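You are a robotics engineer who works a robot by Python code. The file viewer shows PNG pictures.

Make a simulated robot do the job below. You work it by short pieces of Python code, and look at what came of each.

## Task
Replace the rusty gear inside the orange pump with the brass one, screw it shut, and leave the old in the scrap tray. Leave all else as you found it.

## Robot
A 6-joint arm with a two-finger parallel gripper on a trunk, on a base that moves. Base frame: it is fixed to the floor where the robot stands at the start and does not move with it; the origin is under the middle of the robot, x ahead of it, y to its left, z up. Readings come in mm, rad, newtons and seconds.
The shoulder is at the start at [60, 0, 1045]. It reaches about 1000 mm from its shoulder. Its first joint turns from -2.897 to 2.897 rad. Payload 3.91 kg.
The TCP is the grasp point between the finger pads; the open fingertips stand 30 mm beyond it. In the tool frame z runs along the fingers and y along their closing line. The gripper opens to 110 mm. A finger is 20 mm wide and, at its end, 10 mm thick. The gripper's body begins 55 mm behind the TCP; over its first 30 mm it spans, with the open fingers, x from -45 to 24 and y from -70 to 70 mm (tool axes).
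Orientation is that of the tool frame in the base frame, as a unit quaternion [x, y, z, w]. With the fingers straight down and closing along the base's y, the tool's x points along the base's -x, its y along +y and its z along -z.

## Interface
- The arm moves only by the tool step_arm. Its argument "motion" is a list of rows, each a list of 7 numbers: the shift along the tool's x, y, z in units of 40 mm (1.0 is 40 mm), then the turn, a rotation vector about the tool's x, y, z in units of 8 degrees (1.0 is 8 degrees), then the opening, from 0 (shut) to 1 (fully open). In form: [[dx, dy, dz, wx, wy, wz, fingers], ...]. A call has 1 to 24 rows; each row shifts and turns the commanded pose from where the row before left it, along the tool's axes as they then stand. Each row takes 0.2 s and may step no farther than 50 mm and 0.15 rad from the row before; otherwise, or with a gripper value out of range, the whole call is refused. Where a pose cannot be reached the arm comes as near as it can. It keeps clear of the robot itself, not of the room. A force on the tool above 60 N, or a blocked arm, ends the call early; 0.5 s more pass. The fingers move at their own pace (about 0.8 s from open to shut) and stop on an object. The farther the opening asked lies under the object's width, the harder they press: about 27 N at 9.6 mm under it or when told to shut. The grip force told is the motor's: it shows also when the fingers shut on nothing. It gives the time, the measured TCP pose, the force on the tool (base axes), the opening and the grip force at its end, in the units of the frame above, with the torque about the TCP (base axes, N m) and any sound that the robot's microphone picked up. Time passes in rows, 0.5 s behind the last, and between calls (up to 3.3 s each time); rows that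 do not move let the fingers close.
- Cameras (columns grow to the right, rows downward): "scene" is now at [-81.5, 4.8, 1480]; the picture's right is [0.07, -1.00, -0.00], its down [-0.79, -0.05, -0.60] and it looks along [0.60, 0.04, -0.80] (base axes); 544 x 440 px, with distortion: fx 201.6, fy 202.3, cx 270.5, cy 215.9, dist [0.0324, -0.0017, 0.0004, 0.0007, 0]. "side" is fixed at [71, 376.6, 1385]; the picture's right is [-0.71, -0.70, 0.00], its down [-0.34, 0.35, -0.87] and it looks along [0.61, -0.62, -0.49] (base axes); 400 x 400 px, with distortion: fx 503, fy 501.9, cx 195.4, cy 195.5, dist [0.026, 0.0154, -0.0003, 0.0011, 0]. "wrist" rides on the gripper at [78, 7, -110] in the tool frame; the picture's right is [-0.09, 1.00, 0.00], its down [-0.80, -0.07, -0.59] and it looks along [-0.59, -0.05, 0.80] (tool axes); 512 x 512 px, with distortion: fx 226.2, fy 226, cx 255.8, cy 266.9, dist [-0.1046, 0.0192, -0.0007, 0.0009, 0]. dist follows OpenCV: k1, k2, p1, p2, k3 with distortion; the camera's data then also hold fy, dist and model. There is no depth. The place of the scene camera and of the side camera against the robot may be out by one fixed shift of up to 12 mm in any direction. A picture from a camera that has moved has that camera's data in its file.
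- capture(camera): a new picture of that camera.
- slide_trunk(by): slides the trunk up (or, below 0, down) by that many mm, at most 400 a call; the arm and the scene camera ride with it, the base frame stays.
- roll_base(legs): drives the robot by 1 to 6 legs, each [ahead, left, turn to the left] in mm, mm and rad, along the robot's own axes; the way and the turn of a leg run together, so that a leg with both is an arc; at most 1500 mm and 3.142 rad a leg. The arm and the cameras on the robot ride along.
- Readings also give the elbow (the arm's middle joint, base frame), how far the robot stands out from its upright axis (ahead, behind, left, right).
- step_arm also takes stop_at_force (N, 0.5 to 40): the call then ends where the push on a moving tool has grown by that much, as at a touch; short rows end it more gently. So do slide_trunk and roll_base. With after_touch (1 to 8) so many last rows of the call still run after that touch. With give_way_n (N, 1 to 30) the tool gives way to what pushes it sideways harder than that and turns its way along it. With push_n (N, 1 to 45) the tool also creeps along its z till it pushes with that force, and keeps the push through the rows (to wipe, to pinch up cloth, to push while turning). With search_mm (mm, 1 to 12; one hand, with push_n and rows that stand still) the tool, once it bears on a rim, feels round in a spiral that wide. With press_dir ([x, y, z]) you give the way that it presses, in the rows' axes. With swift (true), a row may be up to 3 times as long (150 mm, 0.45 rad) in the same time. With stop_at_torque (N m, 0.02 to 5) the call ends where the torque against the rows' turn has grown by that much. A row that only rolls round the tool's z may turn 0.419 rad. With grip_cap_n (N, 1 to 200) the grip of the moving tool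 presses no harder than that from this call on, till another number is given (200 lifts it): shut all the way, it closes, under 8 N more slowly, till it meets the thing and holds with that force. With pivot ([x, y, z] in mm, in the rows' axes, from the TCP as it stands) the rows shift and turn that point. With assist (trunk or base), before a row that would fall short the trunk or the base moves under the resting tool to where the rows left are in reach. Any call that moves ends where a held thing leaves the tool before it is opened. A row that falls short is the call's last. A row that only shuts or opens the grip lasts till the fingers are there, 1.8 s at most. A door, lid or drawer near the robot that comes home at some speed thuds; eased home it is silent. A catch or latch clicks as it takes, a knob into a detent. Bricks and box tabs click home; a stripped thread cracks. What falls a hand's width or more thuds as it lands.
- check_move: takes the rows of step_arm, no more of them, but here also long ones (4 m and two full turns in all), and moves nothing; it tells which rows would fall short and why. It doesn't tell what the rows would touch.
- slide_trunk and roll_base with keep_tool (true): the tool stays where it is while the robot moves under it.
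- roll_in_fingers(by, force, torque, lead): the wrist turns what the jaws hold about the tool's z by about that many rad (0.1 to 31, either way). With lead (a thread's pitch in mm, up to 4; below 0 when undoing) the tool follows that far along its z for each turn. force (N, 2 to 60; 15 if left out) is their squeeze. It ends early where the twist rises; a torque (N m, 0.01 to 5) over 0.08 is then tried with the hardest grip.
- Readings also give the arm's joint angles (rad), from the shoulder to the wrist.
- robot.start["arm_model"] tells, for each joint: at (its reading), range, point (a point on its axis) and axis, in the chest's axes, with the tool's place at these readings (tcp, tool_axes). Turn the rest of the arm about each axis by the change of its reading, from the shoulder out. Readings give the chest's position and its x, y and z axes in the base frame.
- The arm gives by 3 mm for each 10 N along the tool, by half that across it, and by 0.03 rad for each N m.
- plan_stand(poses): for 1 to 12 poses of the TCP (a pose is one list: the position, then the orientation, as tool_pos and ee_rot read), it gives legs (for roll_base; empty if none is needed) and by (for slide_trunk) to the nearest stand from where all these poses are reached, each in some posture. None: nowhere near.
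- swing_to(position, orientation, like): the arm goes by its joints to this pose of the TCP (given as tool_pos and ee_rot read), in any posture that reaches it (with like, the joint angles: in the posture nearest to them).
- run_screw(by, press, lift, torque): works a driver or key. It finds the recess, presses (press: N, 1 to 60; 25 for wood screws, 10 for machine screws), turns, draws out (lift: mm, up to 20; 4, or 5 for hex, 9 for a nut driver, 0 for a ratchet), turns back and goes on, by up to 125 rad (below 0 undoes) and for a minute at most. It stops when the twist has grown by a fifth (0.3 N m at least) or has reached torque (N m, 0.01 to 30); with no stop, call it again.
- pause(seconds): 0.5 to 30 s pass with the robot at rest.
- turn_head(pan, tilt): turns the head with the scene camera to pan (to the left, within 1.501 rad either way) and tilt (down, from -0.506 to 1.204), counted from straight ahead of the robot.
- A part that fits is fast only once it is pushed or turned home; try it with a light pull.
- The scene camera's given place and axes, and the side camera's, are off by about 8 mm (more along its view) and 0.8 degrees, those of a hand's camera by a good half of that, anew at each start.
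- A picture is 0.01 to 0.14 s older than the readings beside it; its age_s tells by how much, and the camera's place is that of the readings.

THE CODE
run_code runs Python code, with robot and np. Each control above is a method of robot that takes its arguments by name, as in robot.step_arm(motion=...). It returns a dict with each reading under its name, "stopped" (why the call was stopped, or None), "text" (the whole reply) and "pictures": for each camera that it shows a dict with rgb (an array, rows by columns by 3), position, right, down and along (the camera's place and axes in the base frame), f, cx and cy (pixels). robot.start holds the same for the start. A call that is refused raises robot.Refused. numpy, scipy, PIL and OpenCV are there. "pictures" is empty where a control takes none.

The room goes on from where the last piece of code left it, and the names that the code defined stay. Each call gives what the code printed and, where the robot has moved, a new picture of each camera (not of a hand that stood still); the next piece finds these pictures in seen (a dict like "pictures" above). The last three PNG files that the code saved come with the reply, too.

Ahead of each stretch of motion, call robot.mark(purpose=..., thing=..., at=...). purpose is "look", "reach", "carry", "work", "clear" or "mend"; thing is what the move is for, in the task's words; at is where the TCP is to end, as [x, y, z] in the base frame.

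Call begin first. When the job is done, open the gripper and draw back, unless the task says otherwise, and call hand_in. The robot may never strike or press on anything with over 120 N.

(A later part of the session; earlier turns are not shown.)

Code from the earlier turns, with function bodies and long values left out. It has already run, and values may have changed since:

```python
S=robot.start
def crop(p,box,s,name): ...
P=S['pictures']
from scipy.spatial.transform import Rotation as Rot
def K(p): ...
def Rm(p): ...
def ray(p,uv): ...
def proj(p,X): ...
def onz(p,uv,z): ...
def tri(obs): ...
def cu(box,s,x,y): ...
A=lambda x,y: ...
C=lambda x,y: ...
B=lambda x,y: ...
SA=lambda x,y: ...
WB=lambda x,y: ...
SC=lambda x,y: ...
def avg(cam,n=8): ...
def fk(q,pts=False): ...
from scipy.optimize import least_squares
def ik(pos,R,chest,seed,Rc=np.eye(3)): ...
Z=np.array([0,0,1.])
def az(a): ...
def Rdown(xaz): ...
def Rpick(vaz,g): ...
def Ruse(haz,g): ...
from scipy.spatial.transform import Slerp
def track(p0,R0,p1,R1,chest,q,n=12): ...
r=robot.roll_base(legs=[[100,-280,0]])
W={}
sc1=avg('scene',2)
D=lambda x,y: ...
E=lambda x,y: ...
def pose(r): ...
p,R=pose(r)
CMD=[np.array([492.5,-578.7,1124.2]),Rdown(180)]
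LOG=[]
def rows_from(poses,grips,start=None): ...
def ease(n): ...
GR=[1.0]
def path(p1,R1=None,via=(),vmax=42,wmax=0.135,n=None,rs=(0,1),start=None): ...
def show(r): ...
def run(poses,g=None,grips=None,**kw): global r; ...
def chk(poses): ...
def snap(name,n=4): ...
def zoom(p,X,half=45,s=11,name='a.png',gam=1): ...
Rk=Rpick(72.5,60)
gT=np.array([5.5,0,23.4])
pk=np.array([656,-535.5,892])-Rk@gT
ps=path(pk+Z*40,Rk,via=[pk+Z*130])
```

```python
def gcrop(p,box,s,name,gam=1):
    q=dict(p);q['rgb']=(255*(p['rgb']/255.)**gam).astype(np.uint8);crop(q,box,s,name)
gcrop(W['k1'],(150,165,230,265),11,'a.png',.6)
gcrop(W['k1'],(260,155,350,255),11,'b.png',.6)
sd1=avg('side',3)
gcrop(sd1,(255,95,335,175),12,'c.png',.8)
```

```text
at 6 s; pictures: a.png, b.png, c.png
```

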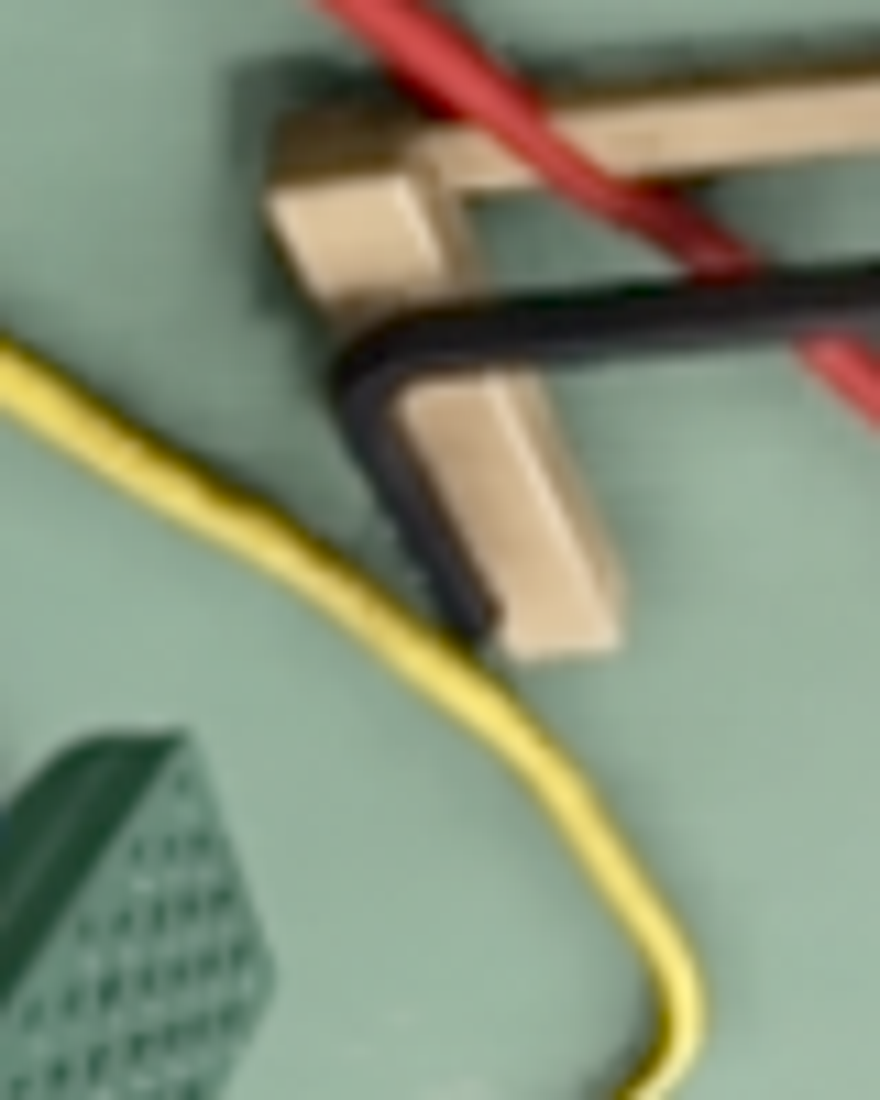

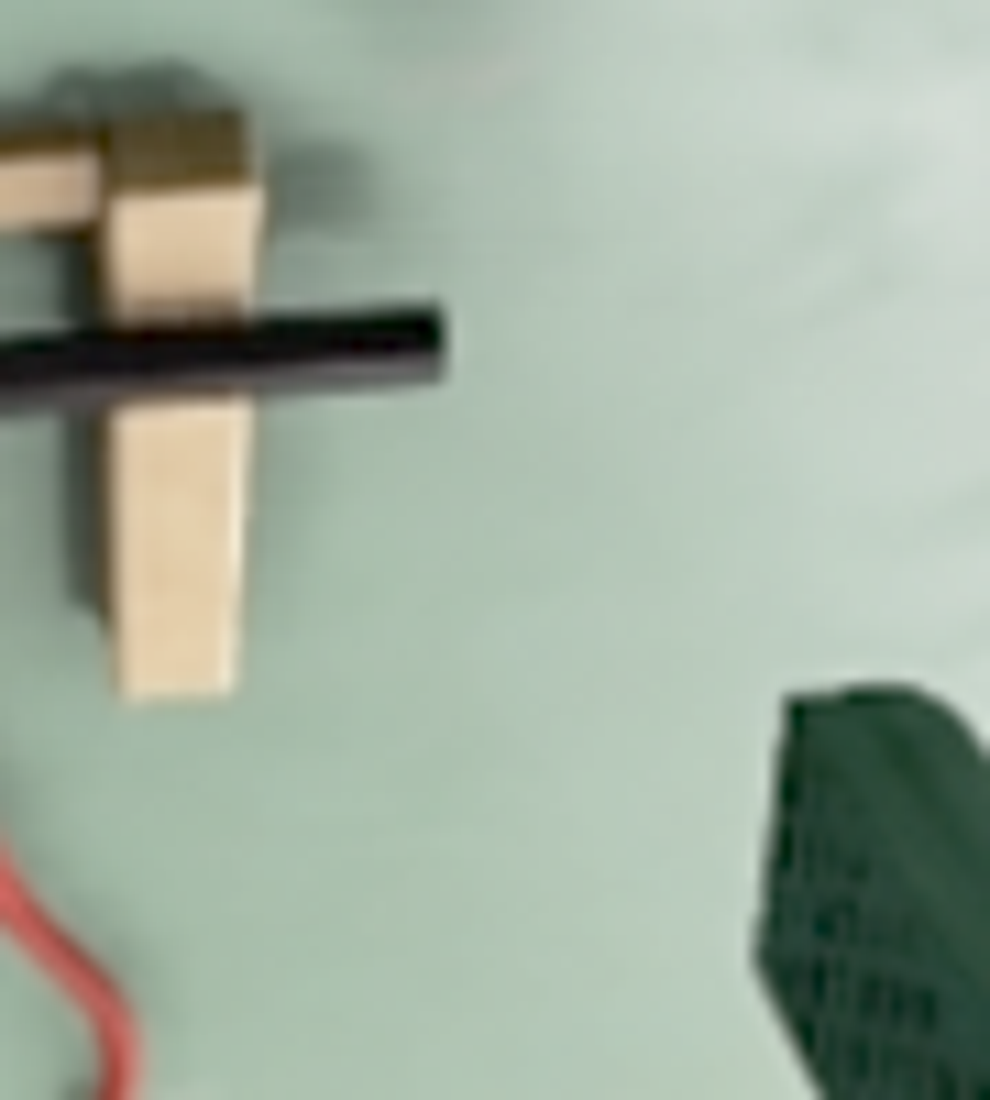

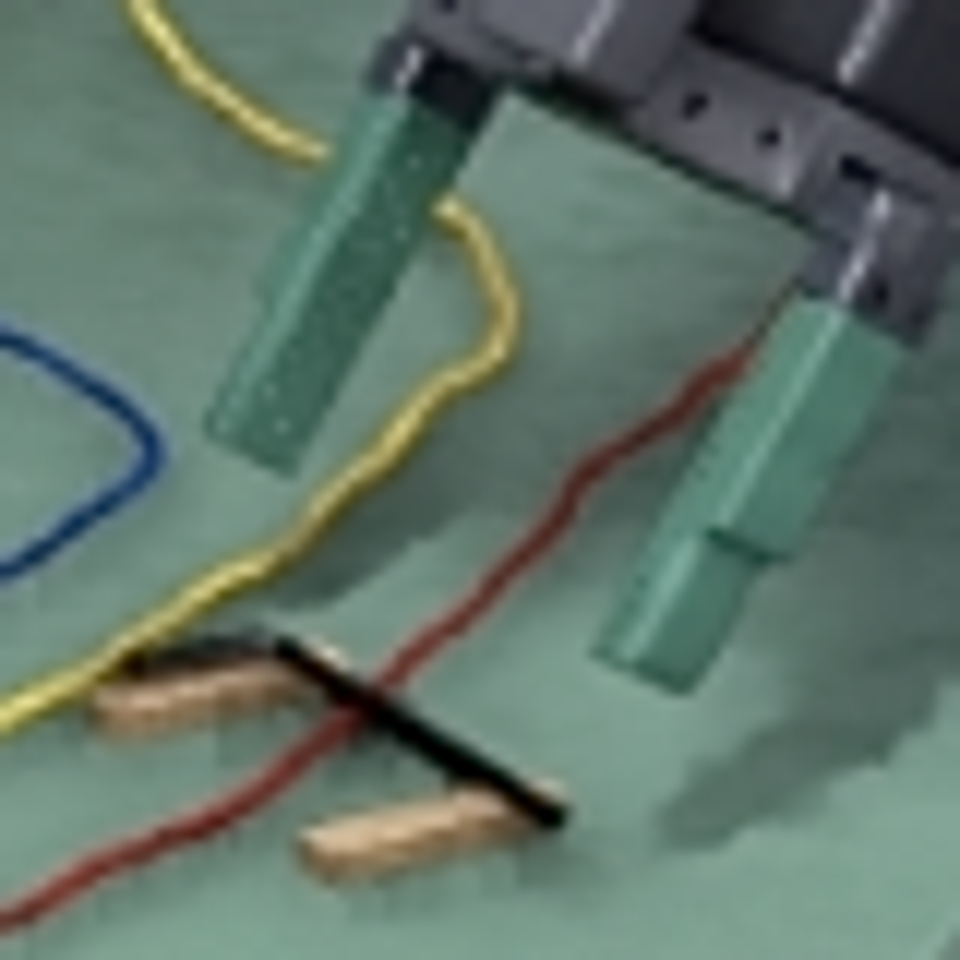

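```python
W['w0']['r']=S
W['w1']['r']={'tool_pos':[491.5,-579.0,1124.5],'ee_rot':[0.001,1.0,0.0,-0.001]}
def nominal():
    ts=[];Rs=[]
    for k,w in W.items():
        p,R=pose(w['r']);ts.append(R.T@(w['position']-p));Rs.append((Rm(w)@R).T)
    return np.array(ts),Rot.from_matrix(Rs)
ts,Rs=nominal();print(ts,np.degrees((Rs*Rs.mean().inv()).as_rotvec()))
Tn=np.array([78,7,-110.]);Rn=Rs.mean().as_matrix()
def toolpose(w):
    p1,R1=pose(w['r']);R2=Rot.from_matrix(Rm(w).T@Rn.T).as_matrix()
    R=Rot.from_matrix([R1,R2]).mean(weights=[.3,.7]).as_matrix();p2=w['position']-R@Tn
    return (p1+p2)/2,R
def mk(p,pos,Rc):
    q=dict(p);q['position']=pos;q['right'],q['down'],q['along']=Rc.T;return q
ex=lambda v:Rot.from_rotvec(np.radians(v)).as_matrix()
PAR={'mount':np.zeros(6),'side':np.zeros(6),'fing':np.zeros(3)}
SIG={'mount':np.array([3,3,4,.5,.5,.5]),'side':np.array([10,10,12,.8,.8,.8]),'fing':np.array([.3,.3,.3])}
def tcam(par=None):
    par=par or PAR;m=par['mount'];return mk(W['w0'],Tn+Rn@m[:3],Rn@ex(m[3:]))
def tp(k,par=None):
    par=par or PAR
    if 'tp' not in W[k]: W[k]['tp']=toolpose(W[k])
    p,R=W[k]['tp'];d=par.get('v_'+k,np.zeros(6));return p+d[:3],ex(d[3:])@R
def cam(k,par=None):
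    par=par or PAR
    if k=='side':
        m=par['side'];return mk(P['side'],P['side']['position']+m[:3],Rm(P['side']).T@ex(m[3:]))
    p,R=tp(k,par);m=par['mount'];return mk(W[k],p+R@(Tn+Rn@m[:3]),R@Rn@ex(m[3:]))
OBS=[]  # (view, fn(par)->point, uv, sigma)
def free(n,init=None):
    if init is not None and n not in PAR: PAR[n]=np.array(init,float)
    return lambda par:par[n]
def fingp(x,y,z): return lambda par:np.array([x+np.sign(x)*par['fing'][0],y+np.sign(y)*par['fing'][1],z+par['fing'][2]])
def inbase(k,f):
    def g(par):
        p,R=tp(k,par);return p+R@f(par)
    return g
EXTRA=[]
def solve(verbose=True):
    for k in W:
        if 'v_'+k not in PAR and any(o[0]==k for o in OBS): PAR['v_'+k]=np.zeros(6);SIG['v_'+k]=np.array([.35,.35,.35,.07,.07,.07])
    keys=list(PAR);sz=np.cumsum([0]+[len(PAR[k]) for k in keys])
    un=lambda x:{k:x[sz[i]:sz[i+1]] for i,k in enumerate(keys)}
    by={}
    for o in OBS: by.setdefault(o[0],[]).append(o)
    def f(x,rep=False):
        par=un(x);res=[]
        for v,os_ in by.items():
            c=tcam(par) if v=='tool' else cam(v,par)
            e=proj(c,[o[1](par) for o in os_])-np.array([o[2] for o in os_])
            if rep: print(v,np.round(e,1).tolist())
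            res.append((e/np.array([o[3] for o in os_])[:,None]).ravel())
        for k in SIG: res.append(par[k]/SIG[k])
        for g in EXTRA: res.append(np.atleast_1d(g(par)))
        return np.concatenate(res)
    s=least_squares(f,np.concatenate([PAR[k] for k in keys]),loss='soft_l1',f_scale=2,x_scale='jac',max_nfev=25)
    PAR.update({k:v.copy() for k,v in un(s.x).items()});sd=un(np.sqrt(np.diag(np.linalg.pinv(s.jac.T@s.jac))))
    if verbose:
        f(s.x,True)
    for k in keys:
        if verbose or not k.startswith('v_'): print(k,PAR[k],'+-',sd[k])
KA=lambda x,y:cu((150,165),11,x,y);KB=lambda x,y:cu((260,155),11,x,y);KS=lambda x,y:cu((255,95),12,x,y);GS=lambda x,y:cu((300,0),6,x,y)
OBS+=[('tool',fingp(10,-55,30),KA(190,731),.3),('tool',fingp(-10,-55,30),KA(279,978),.3),('tool',fingp(10,55,30),KB(784,695),.3),('tool',fingp(-10,55,30),KB(750,962),.3)]
OBS+=[('side',inbase('k1',fingp(10,-55,30)),KS(292,480),.6),('side',inbase('k1',fingp(10,65,30)),KS(695,700),.8),('side',inbase('k1',fingp(-10,55,30)),KS(588,657),.6),
      ('side',inbase('w0',fingp(-10,-55,30)),GS(431,723),.6),('side',inbase('w0',fingp(10,-55,30)),GS(503,739),.8)]
PAR['rest']=np.array([655,-548,880,72.5, 10,80,56,8.]) # x,y,ztable,vaz, rib width, overall, length,height
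def restp(su,inner,far,top):
    def f(par):
        x,y,z,a,w,o,l,h=par['rest'];return np.array([x,y,z+h*top])+az(a+90)*su*(o/2-w*inner)+az(a)*l*far
    return f
OBS+=[('k1',restp(-1,0,0,1),KA(263,190),.3),('k1',restp(-1,1,0,1),KA(407,175),.3),('k1',restp(-1,0,1,1),KA(510,662),.4),('k1',restp(-1,1,1,1),KA(622,655),.4),('k1',restp(-1,0,0,0),KA(277,118),.7),
('k1',restp(1,1,0,1),KB(108,195),.3),('k1',restp(1,0,0,1),KB(263,184),.3),('k1',restp(1,1,1,1),KB(120,702),.4),('k1',restp(1,0,1,1),KB(237,696),.4),('k1',restp(1,0,0,0),KB(247,108),.5),
('w1',restp(1,0,1,1),D(722,397),.5),('w1',restp(1,1,1,1),D(702,447),.4),('w1',restp(-1,1,1,1),D(583,715),.5),('w1',restp(-1,0,1,1),D(563,760),.4),('w1',restp(-1,0,0,1),D(262,710),.5),('w1',restp(1,0,0,1),D(397,334),.7),
('w0',restp(1,1,1,1),WB(612,384),.5),('w0',restp(1,0,1,1),WB(622,340),.7),
('side',restp(1,1,1,1),E(472,478),.7),('side',restp(1,0,1,0),E(510,530),.7),('side',restp(-1,1,1,0),E(292,382),.7)]
PAR['key']=np.array([612.4,-522,162.5,90,33.]) # tip xy, uaz, length to short-arm axis, short length from the long axis
def keyp(a,b,du=0,dv=0):
    def f(par):
        x,y,u,L,Sh=par['key'];return np.array([x,y,par['rest'][2]+par['rest'][7]+2.5])+az(u)*(du-L*a)+az(u-90)*(Sh*b+dv)
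    return f
OBS+=[('k1',keyp(0,0),KB(446,340),.3),('w1',keyp(0,0),D(500,283),.5),('w0',keyp(0,0),WB(353,255),.5),('side',keyp(0,0),E(740,458),.5),
('k1',keyp(1,1),KA(482,622),.5),('w1',keyp(1,1),D(515,758),.7),('k1',keyp(1,0,1.5,1.5),KA(372,368),.5),('w1',keyp(1,0,1.5,1.5),D(352,722),.7)]
for n,a,c,i in [('gtop',(772,582),(397,312),(501,-21,916)),('sL',(274,536),(747,690),(593,86,940)),('sR',(461,394),(388,784),(614,5,940)),('rust',(404,450),(493,741),(607,31,936)),('shaft',(337,472),(657,735),(598,61,948)),('bFL',(325,737),(738,450),(556,100,898)),('bFR',(594,503),(213,596),(588,-24,898))]:
    OBS+=[('side',free(n,i),A(*a),.6),('w0',free(n),C(*c),.6)]
solve()
```

```text
[[  78.91    6.52 -109.91]
 [  76.93    7.25 -109.25]
 [  77.32    7.26 -110.62]] [[-0.1  -0.01 -0.05]
 [-0.04 -0.01 -0.01]
 [ 0.14  0.02  0.06]]
tool [[0.2, -0.1], [-0.0, 0.2], [-0.2, -0.2], [0.1, 0.0]]
side [[0.2, -0.4], [-0.2, 0.1], [0.3, -0.6], [0.2, -0.2], [-0.6, 0.3], [0.3, -0.2], [-0.6, -0.1], [-0.1, 0.4], [-0.0, 0.6], [-0.0, -0.0], [-0.0, -0.0], [0.0, 0.1], [0.0, 0.1], [-0.0, -0.1], [0.1, 0.1], [-0.0, -0.0]]
k1 [[-0.1, 0.1], [-0.1, -0.0], [0.3, 0.1], [0.3, -0.2], [-0.3, -0.2], [0.1, 0.1], [-0.0, -0.1], [-0.3, 0.2], [-0.3, -0.1], [0.4, 0.1], [0.1, -0.1], [0.4, -0.2], [-0.4, 0.0]]
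w1 [[0.2, 0.2], [0.0, 0.1], [-0.2, 0.2], [-0.1, -0.2], [0.4, -0.3], [0.1, -0.1], [0.1, 0.5], [-0.0, -0.3], [-0.0, -0.1]]
w0 [[-0.4, -0.4], [-1.1, 0.1], [0.4, 0.3], [-0.0, -0.0], [-0.0, -0.0], [0.0, 0.1], [0.0, 0.1], [-0.0, -0.1], [0.0, 0.1], [-0.0, -0.0]]
mount [ 3.94  0.12  3.38 -0.31  0.21  0.04] +- [0.59 0.47 0.91 0.14 0.18 0.1 ]
side [ 1.38  1.89 -6.48  0.06  0.03 -0.64] +- [2.91 8.84 3.07 0.18 0.25 0.18]
fing [-0.57  0.49 -0.02] +- [0.13 0.32 0.3 ]
rest [ 664.1  -545.12  880.75   72.12    9.87   79.66   56.33    6.78] +- [0.52 0.73 0.9  0.21 0.19 0.56 0.43 0.42]
key [ 617.93 -516.74  162.67   91.9    32.64] +- [0.49 0.81 0.41 0.71 0.87]
gtop [502.07 -17.68 914.47] +- [2.   2.84 3.03]
sL [593.47  89.39 939.02] +- [2.81 3.86 2.97]
sR [614.49   7.94 938.31] +- [2.9  3.04 2.87]
rust [607.79  34.66 933.95] +- [2.87 3.3  2.94]
shaft [598.67  63.83 945.63] +- [2.84 3.61 2.89]
bFL [556.2  102.56 896.25] +- [2.52 3.98 3.31]
bFR [588.42 -20.87 895.54] +- [2.63 2.76 3.14]
v_w0 [-0.04 -0.1   0.03 -0.01  0.   -0.03] +- [0.34 0.35 0.34 0.07 0.07 0.07]
v_w1 [ 0.06  0.08  0.02  0.02 -0.01  0.  ] +- [0.34 0.33 0.34 0.07 0.07 0.07]
v_k1 [-0.02  0.02 -0.04 -0.01 -0.    0.01] +- [0.34 0.34 0.34 0.07 0.07 0.07]
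at 6 s; pictures: none, as the robot has not moved
```

```python
kc=np.array([663.0,-530.9,890.0]);u=az(162.5);v=az(72.5)
c=cam('k1')
for x in [(0,365),(130,455),(300,555),(470,665),(600,830)]:
    X=onz(c,KA(*x),882.5)-kc;print('yellow u,v',X@u,X@v)
gT=np.array([5.0,0,23.6]);pk=kc-Rk@gT
off=tp('k1')[0]-CMD[0];print(off,np.degrees(Rot.from_matrix(tp('k1')[1]@CMD[1].T).as_rotvec()))
CMD[0],CMD[1]=tp('k1')
robot.mark(purpose="reach",thing="hex key",at=list(map(float,pk)))
run(path(pk+Z*3,Rk,via=[pk+Z*25],n=5),103/110)
snap('k2');gcrop(W['k2'],(150,190,350,290),5,'a.png',.7)
```

```text
yellow u,v -73.86648586589476 5.0999910040735195
yellow u,v -68.88662239395784 16.792069921736694
yellow u,v -60.682342571997026 31.53256223668935
yellow u,v -51.972346955865696 49.59554208533135
yellow u,v -48.613455506713464 79.92431753458331
[-0.9   1.35 -0.03] [ 0.18  0.2  -0.01]
t 7.5 pos [ 661.7 -538.6  916.6] err [ 0.95 -0.58  0.66] rot err(deg) [-0.08  0.01  0.24] F [0.2, -0.1, -0.5] M [0.0, 0.01, 0.0] gap 103.0 grip 0.1 q [0.553, 0.927, 0.0, 1.152, 0.536, 1.25, -2.042] chest z 1043.8 stopped None
{"joints allow a turn about the tool's z of": [5.061, -0.873]}
at 7 s; pictures: scene, wrist, side, a.png
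```

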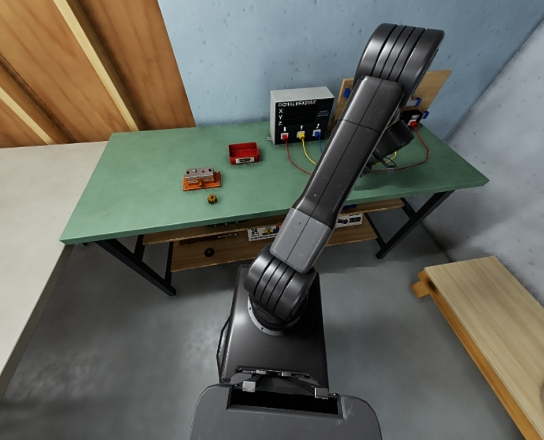

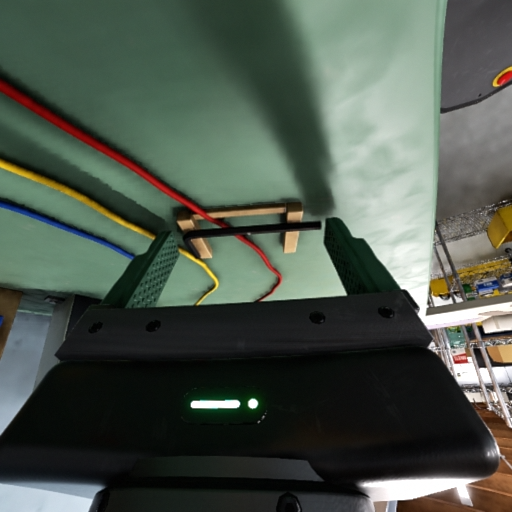

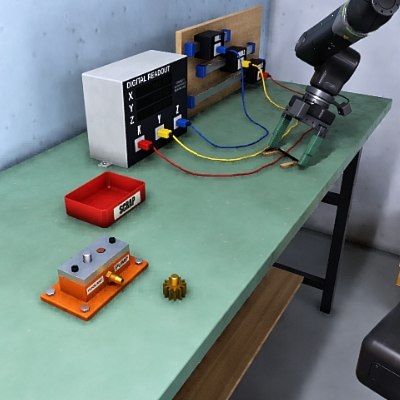

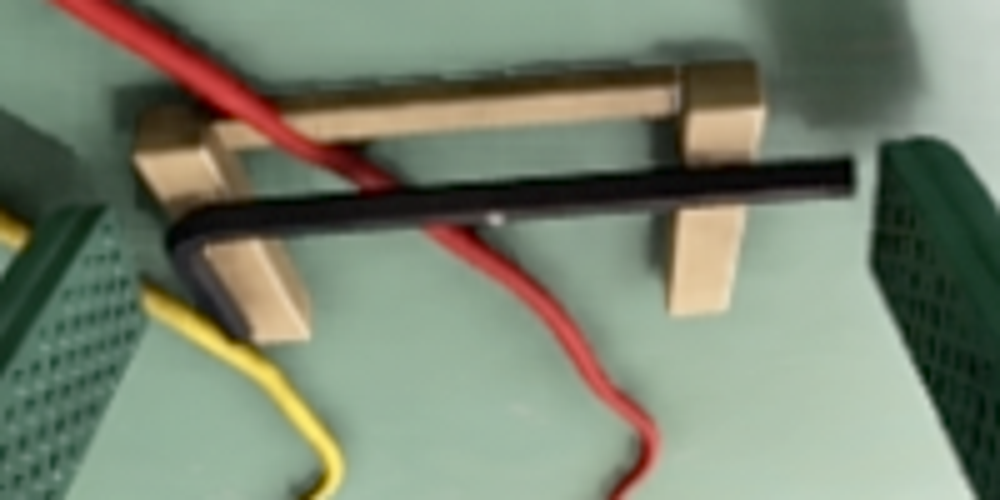

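```python
F=lambda x,y:cu((150,190),5,x,y)
OBS+=[('k2',restp(-1,0,0,1),F(133,152),.3),('k2',restp(-1,1,0,1),F(208,146),.4),('k2',restp(-1,1,1,1),F(312,339),.4),('k2',restp(1,1,0,1),F(682,110),.4),('k2',restp(1,0,0,1),F(765,104),.3),('k2',restp(1,1,1,1),F(669,315),.4),('k2',restp(1,0,1,1),F(729,311),.4),('k2',restp(1,0,0,0),F(755,60),.5),
('k2',keyp(0,0),F(855,174),.3),('k2',keyp(1,1),F(238,331),.5),('k2',keyp(1,0,1.5,1.5),F(187,237),.5),
('tool',fingp(10,-51.5,30),F(112,204),.4),('tool',fingp(10,51.5,30),F(879,142),.4),('tool',fingp(-10,51.5,30),F(867,264),.4)]
solve(False)
p,R=tp('k2')
for f in [keyp(0,0),keyp(1,0),keyp(1,1)]: print(R.T@(f(PAR)-p))
print(p,'corner z',(p+R@np.array([10,50,30]))[2],(p+R@np.array([10,-50,30]))[2],np.degrees(Rot.from_matrix(R@Rk.T).as_rotvec()))
```

```text
mount [ 4.1   0.39  3.09 -0.23  0.16 -0.01] +- [0.53 0.43 0.93 0.12 0.17 0.08]
side [ 1.27  1.93 -6.53  0.04  0.04 -0.71] +- [2.85 8.8  2.93 0.18 0.25 0.17]
fing [-0.57  0.59 -0.03] +- [0.11 0.33 0.3 ]
rest [ 664.14 -545.21  880.41   72.23    9.86   79.73   56.18    6.83] +- [0.43 0.67 0.71 0.18 0.15 0.51 0.4  0.3 ]
key [ 617.74 -516.66  163.02   92.55   31.81] +- [0.41 0.74 0.37 0.64 0.76]
gtop [501.63 -17.67 914.2 ] +- [1.99 2.77 3.02]
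sL [593.05  89.42 938.54] +- [2.79 3.78 2.96]
sR [614.11   7.98 937.86] +- [2.89 2.97 2.85]
rust [607.39  34.69 933.49] +- [2.86 3.22 2.92]
shaft [598.27  63.87 945.17] +- [2.82 3.53 2.88]
bFL [555.71 102.56 895.81] +- [2.5  3.89 3.3 ]
bFR [587.99 -20.87 895.13] +- [2.61 2.68 3.12]
[ 6.21 48.5  27.61]
[  5.76 -44.04  28.13]
[-21.83 -43.82  43.97]
[ 661.46 -539.12  916.89] corner z 885.7770026929619 886.0200152024125 [-0.16 -0.09  0.12]
at 7 s; pictures: none, as the robot has not moved
```

```python
pk2=CMD[0]-Z*4+u*.7+v*.9
def hold(n): return [(CMD[0].copy(),CMD[1].copy())]*n
ps=path(pk2,n=2)+[(pk2,Rk)]*3
run(ps,grips=[103/110]*2+[0]*3)
snap('k3');KEYPOSE=tp('k3');print(KEYPOSE[0])
gcrop(W['k3'],(150,180,350,280),5,'a.png',.7)
if 88<r['finger_gap']<97 and np.linalg.norm(r['contact_force'])<8:
    robot.mark(purpose="carry",thing="hex key",at=[550.,80.,1000.])
    run(path(pk2+Z*45,n=4))
    snap('k4');gcrop(W['k4'],(150,180,350,280),5,'b.png',.7)
```

```text
t 9.1 pos [ 660.9 -536.4  911.9] err [ 0.54  0.56 -0.04] rot err(deg) [-0.03  0.18  0.19] F [0.1, -0.2, 0.1] M [-0.01, -0.03, -0.03] gap 93.7 grip 26.8 q [0.552, 0.932, 0.0, 1.154, 0.538, 1.244, -2.044] chest z 1043.8 stopped None
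{'mean force': [0.1, -0.08, -0.21], "joints allow a turn about the tool's z of": [5.061, -0.873]}
[ 661.33 -537.08  912.14]
t 10.4 pos [ 660.6 -537.2  957.6] err [ 0.24 -0.24  0.66] rot err(deg) [-0.03  0.18  0.19] F [0.5, -1.5, -0.7] M [-0.02, 0.03, 0.01] gap 93.7 grip 26.8 q [0.55, 0.864, 0.0, 1.138, 0.524, 1.318, -1.998] chest z 1043.8 stopped None
{"joints allow a turn about the tool's z of": [4.887, -0.873]}
at 10 s; pictures: scene, wrist, side, a.png, b.png
```

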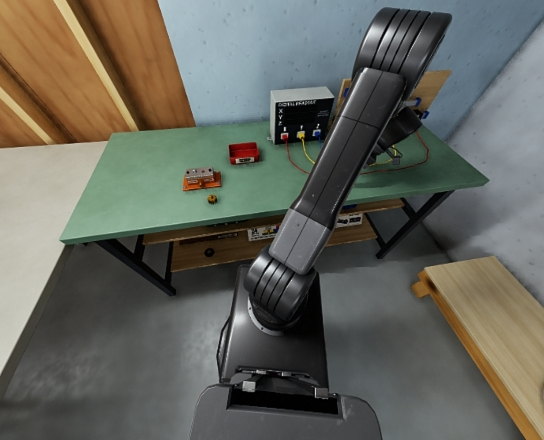

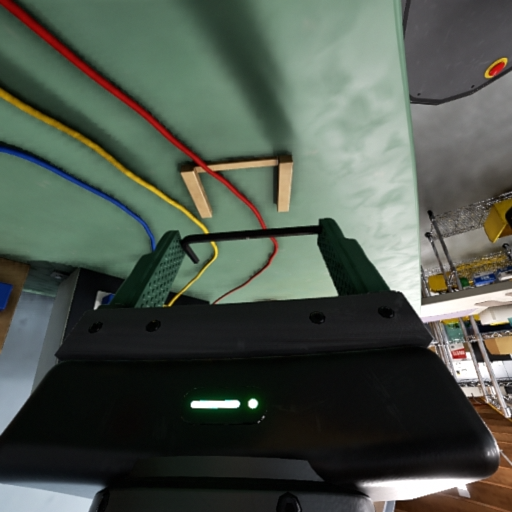

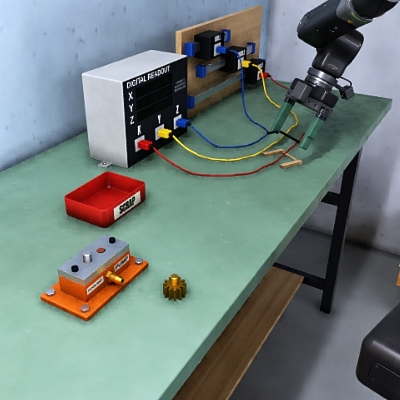

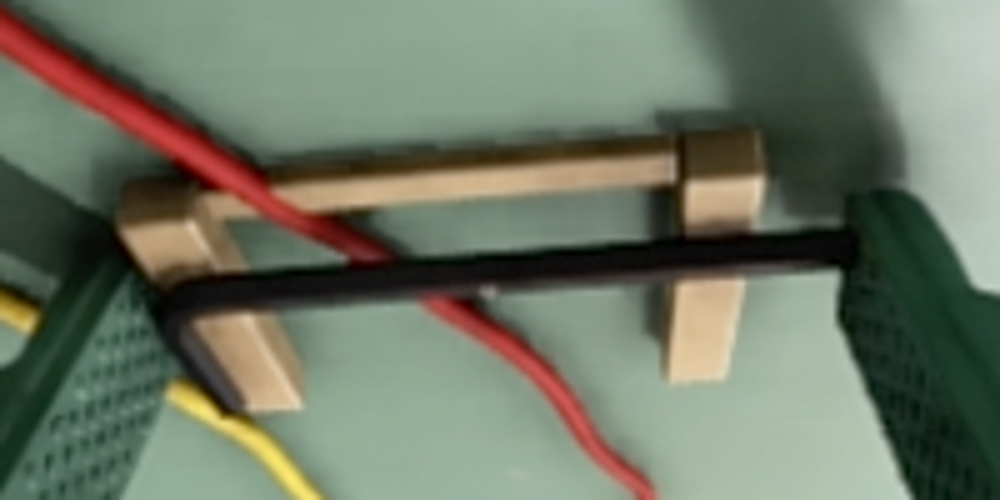

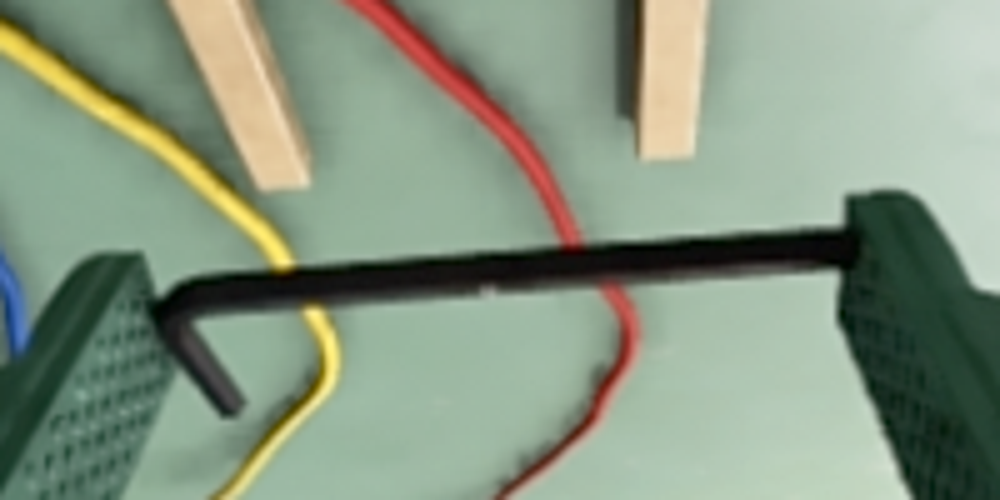

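```python
tipT=np.array([-23,-44.5,40.])
ch=np.array(r['chest position'])
for nm in ['sR','sL']:
    q=np.array([-1.07,1.07,0,1.13,-.72,1.74,-.66])
    for h in range(-100,41,10):
        R2=Ruse(h,60);q,ok=ik(PAR[nm]-R2@tipT,R2,ch,q);print(nm,h,q,ok)
R2=Ruse(-70,60);p2=PAR['sR']+Z*35-az(-70)*25-R2@tipT
ps=path(p2,R2,via=[CMD[0]+Z*110,p2+Z*80-az(90)*120],vmax=46);chk(ps)
robot.mark(purpose="carry",thing="hex key to the right lid screw",at=list(map(float,PAR['sR']-R2@tipT)))
run(ps,0)
snap('p1');zoom(W['p1'],[603,48,935],80,6)
zoom(W['p1'],PAR['sL'],20,24,'b.png',.5);zoom(W['p1'],PAR['sR'],20,24,'c.png',.5)
```

```text
sR -100 [-0.92  1.1   0.    1.   -0.45  1.99 -0.45] True
sR -90 [-0.96  1.05  0.    1.13 -0.55  1.87 -0.51] True
sR -80 [-0.99  1.    0.    1.27 -0.65  1.74 -0.56] True
sR -70 [-1.01  0.94  0.    1.4  -0.75  1.6  -0.6 ] True
sR -60 [-1.02  0.89  0.    1.54 -0.87  1.46 -0.61] True
sR -50 [-1.02  0.84  0.    1.67 -1.01  1.33 -0.61] True
sR -40 [-1.    0.79  0.    1.8  -1.17  1.19 -0.59] True
sR -30 [-0.96  0.75  0.    1.92 -1.38  1.07 -0.55] True
sR -20 [-0.88  0.71  0.    2.02 -1.64  0.96 -0.49] True
sR -10 [-0.77  0.67  0.    2.09 -1.96  0.86 -0.4 ] True
sR 0 [-0.64  0.65  0.    2.13 -2.31  0.77 -0.31] True
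sR 10 [-0.49  0.63  0.    2.12 -2.7   0.68 -0.19] True
sR 20 [-0.36  0.61  0.    2.06 -3.12  0.58 -0.01] False
sR 30 [-0.28  0.61  0.    1.97 -3.59  0.51  0.27] False
sR 40 [-0.24  0.61  0.    1.86 -4.05  0.51  0.6 ] False
sL -100 [-1.02  1.22  0.    0.74 -0.39  2.16 -0.43] False
sL -90 [-1.05  1.16  0.    0.88 -0.5   2.03 -0.51] False
sL -80 [-1.09  1.1   0.    1.03 -0.59  1.89 -0.58] True
sL -70 [-1.11  1.04  0.    1.18 -0.69  1.75 -0.63] True
sL -60 [-1.13  0.98  0.    1.32 -0.79  1.6  -0.66] True
sL -50 [-1.14  0.92  0.    1.46 -0.91  1.46 -0.67] True
sL -40 [-1.14  0.87  0.    1.6  -1.04  1.32 -0.67] True
sL -30 [-1.11  0.82  0.    1.73 -1.21  1.18 -0.65] True
sL -20 [-1.07  0.77  0.    1.85 -1.42  1.05 -0.6 ] True
sL -10 [-0.99  0.73  0.    1.95 -1.68  0.93 -0.54] True
sL 0 [-0.88  0.7   0.    2.01 -1.99  0.82 -0.45] True
sL 10 [-0.75  0.68  0.    2.04 -2.34  0.72 -0.35] True
sL 20 [-0.62  0.66  0.    2.03 -2.74  0.61 -0.2 ] True
sL 30 [-0.5   0.65  0.    1.96 -3.18  0.51  0.02] False
sL 40 [-0.44  0.64  0.    1.86 -3.69  0.45  0.37] False
19 every row is in reach
t 15.2 pos [ 556.7   39.1 1010.7] err [ 0.87  1.1  -2.08] rot err(deg) [-0.09  0.23 -0.2 ] F [0.8, 0.5, -0.1] M [0.0, -0.02, 0.03] gap 93.7 grip 26.9 q [-1.044, 0.915, 0.0, 1.337, -0.733, 1.688, -0.646] chest z 1044.5 stopped None
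{"joints allow a turn about the tool's z of": [3.491, -2.269]}
a.png (130, 213) 6
b.png (182, 320) 24
c.png (194, 232) 24
at 15 s; pictures: scene, wrist, side, a.png, b.png, c.png
```

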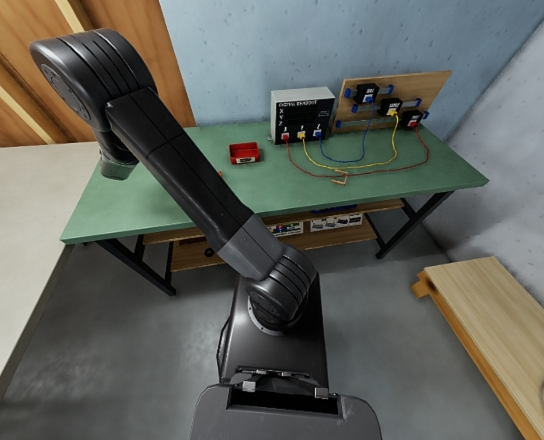

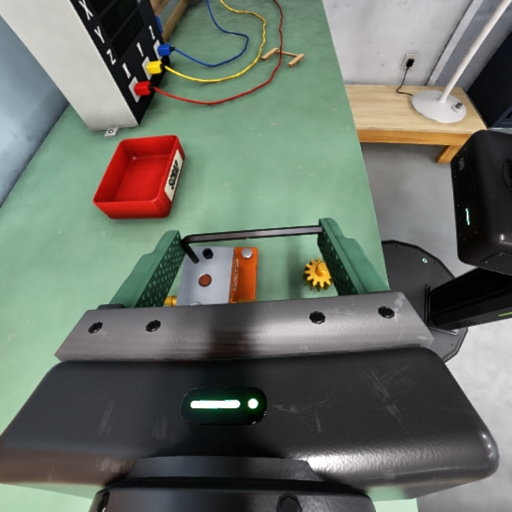

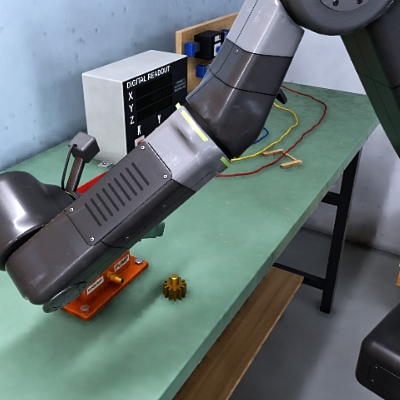

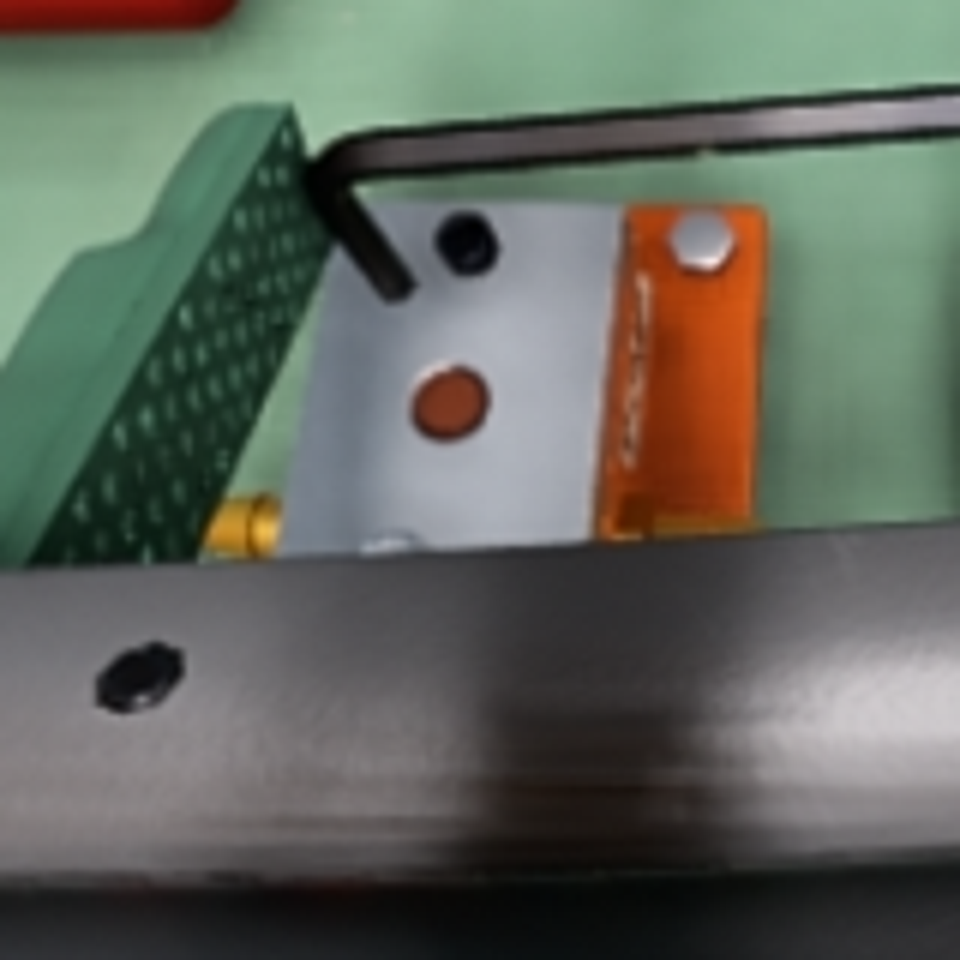

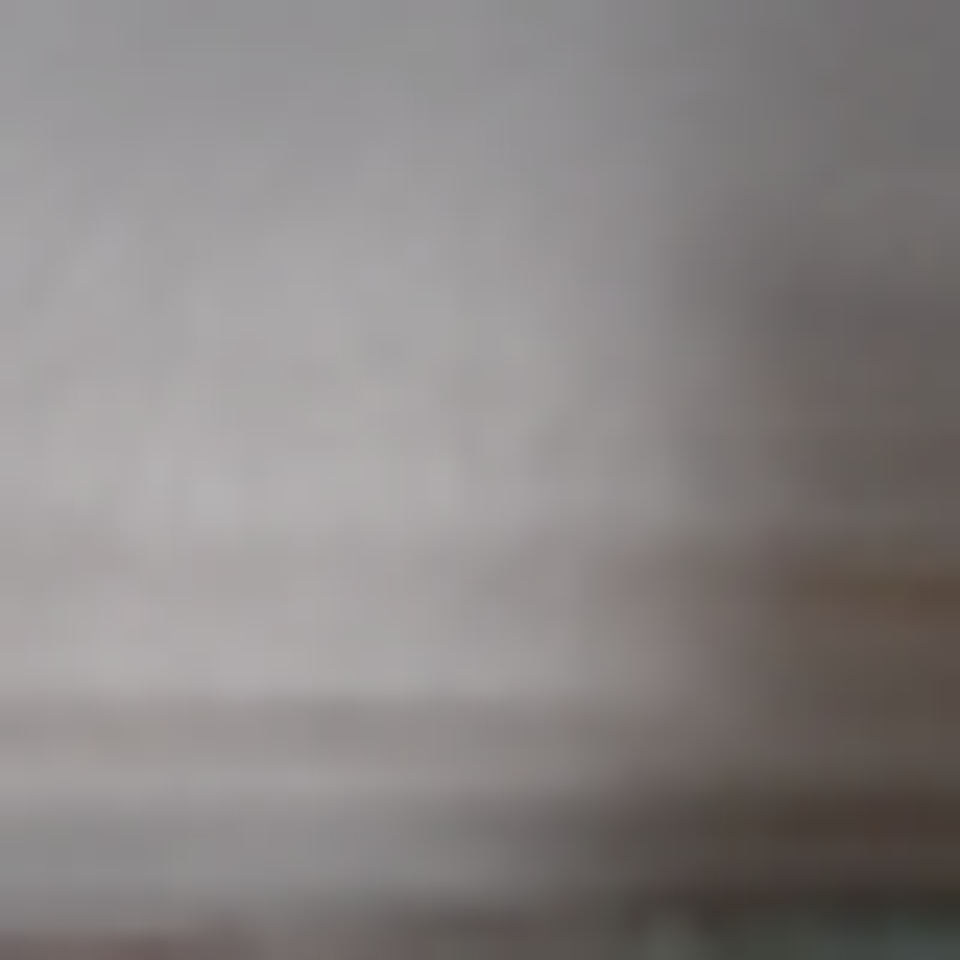

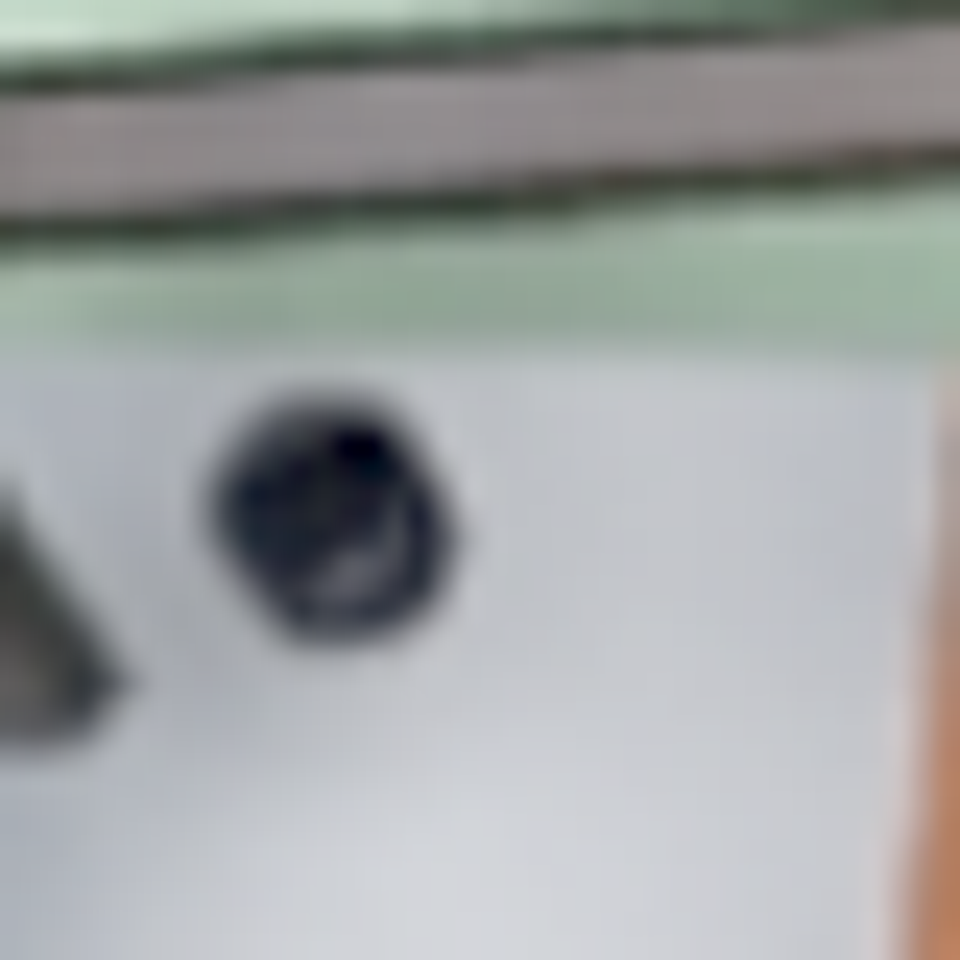

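```python
gcrop(W['p1'],(175,228,265,308),11,'a.png',.8)
gcrop(W['p1'],(250,35,320,80),14,'b.png',1)
gcrop(sd1,(35,230,155,325),8,'c.png',.8)
```

```text
at 15 s; pictures: a.png, b.png, c.png
```

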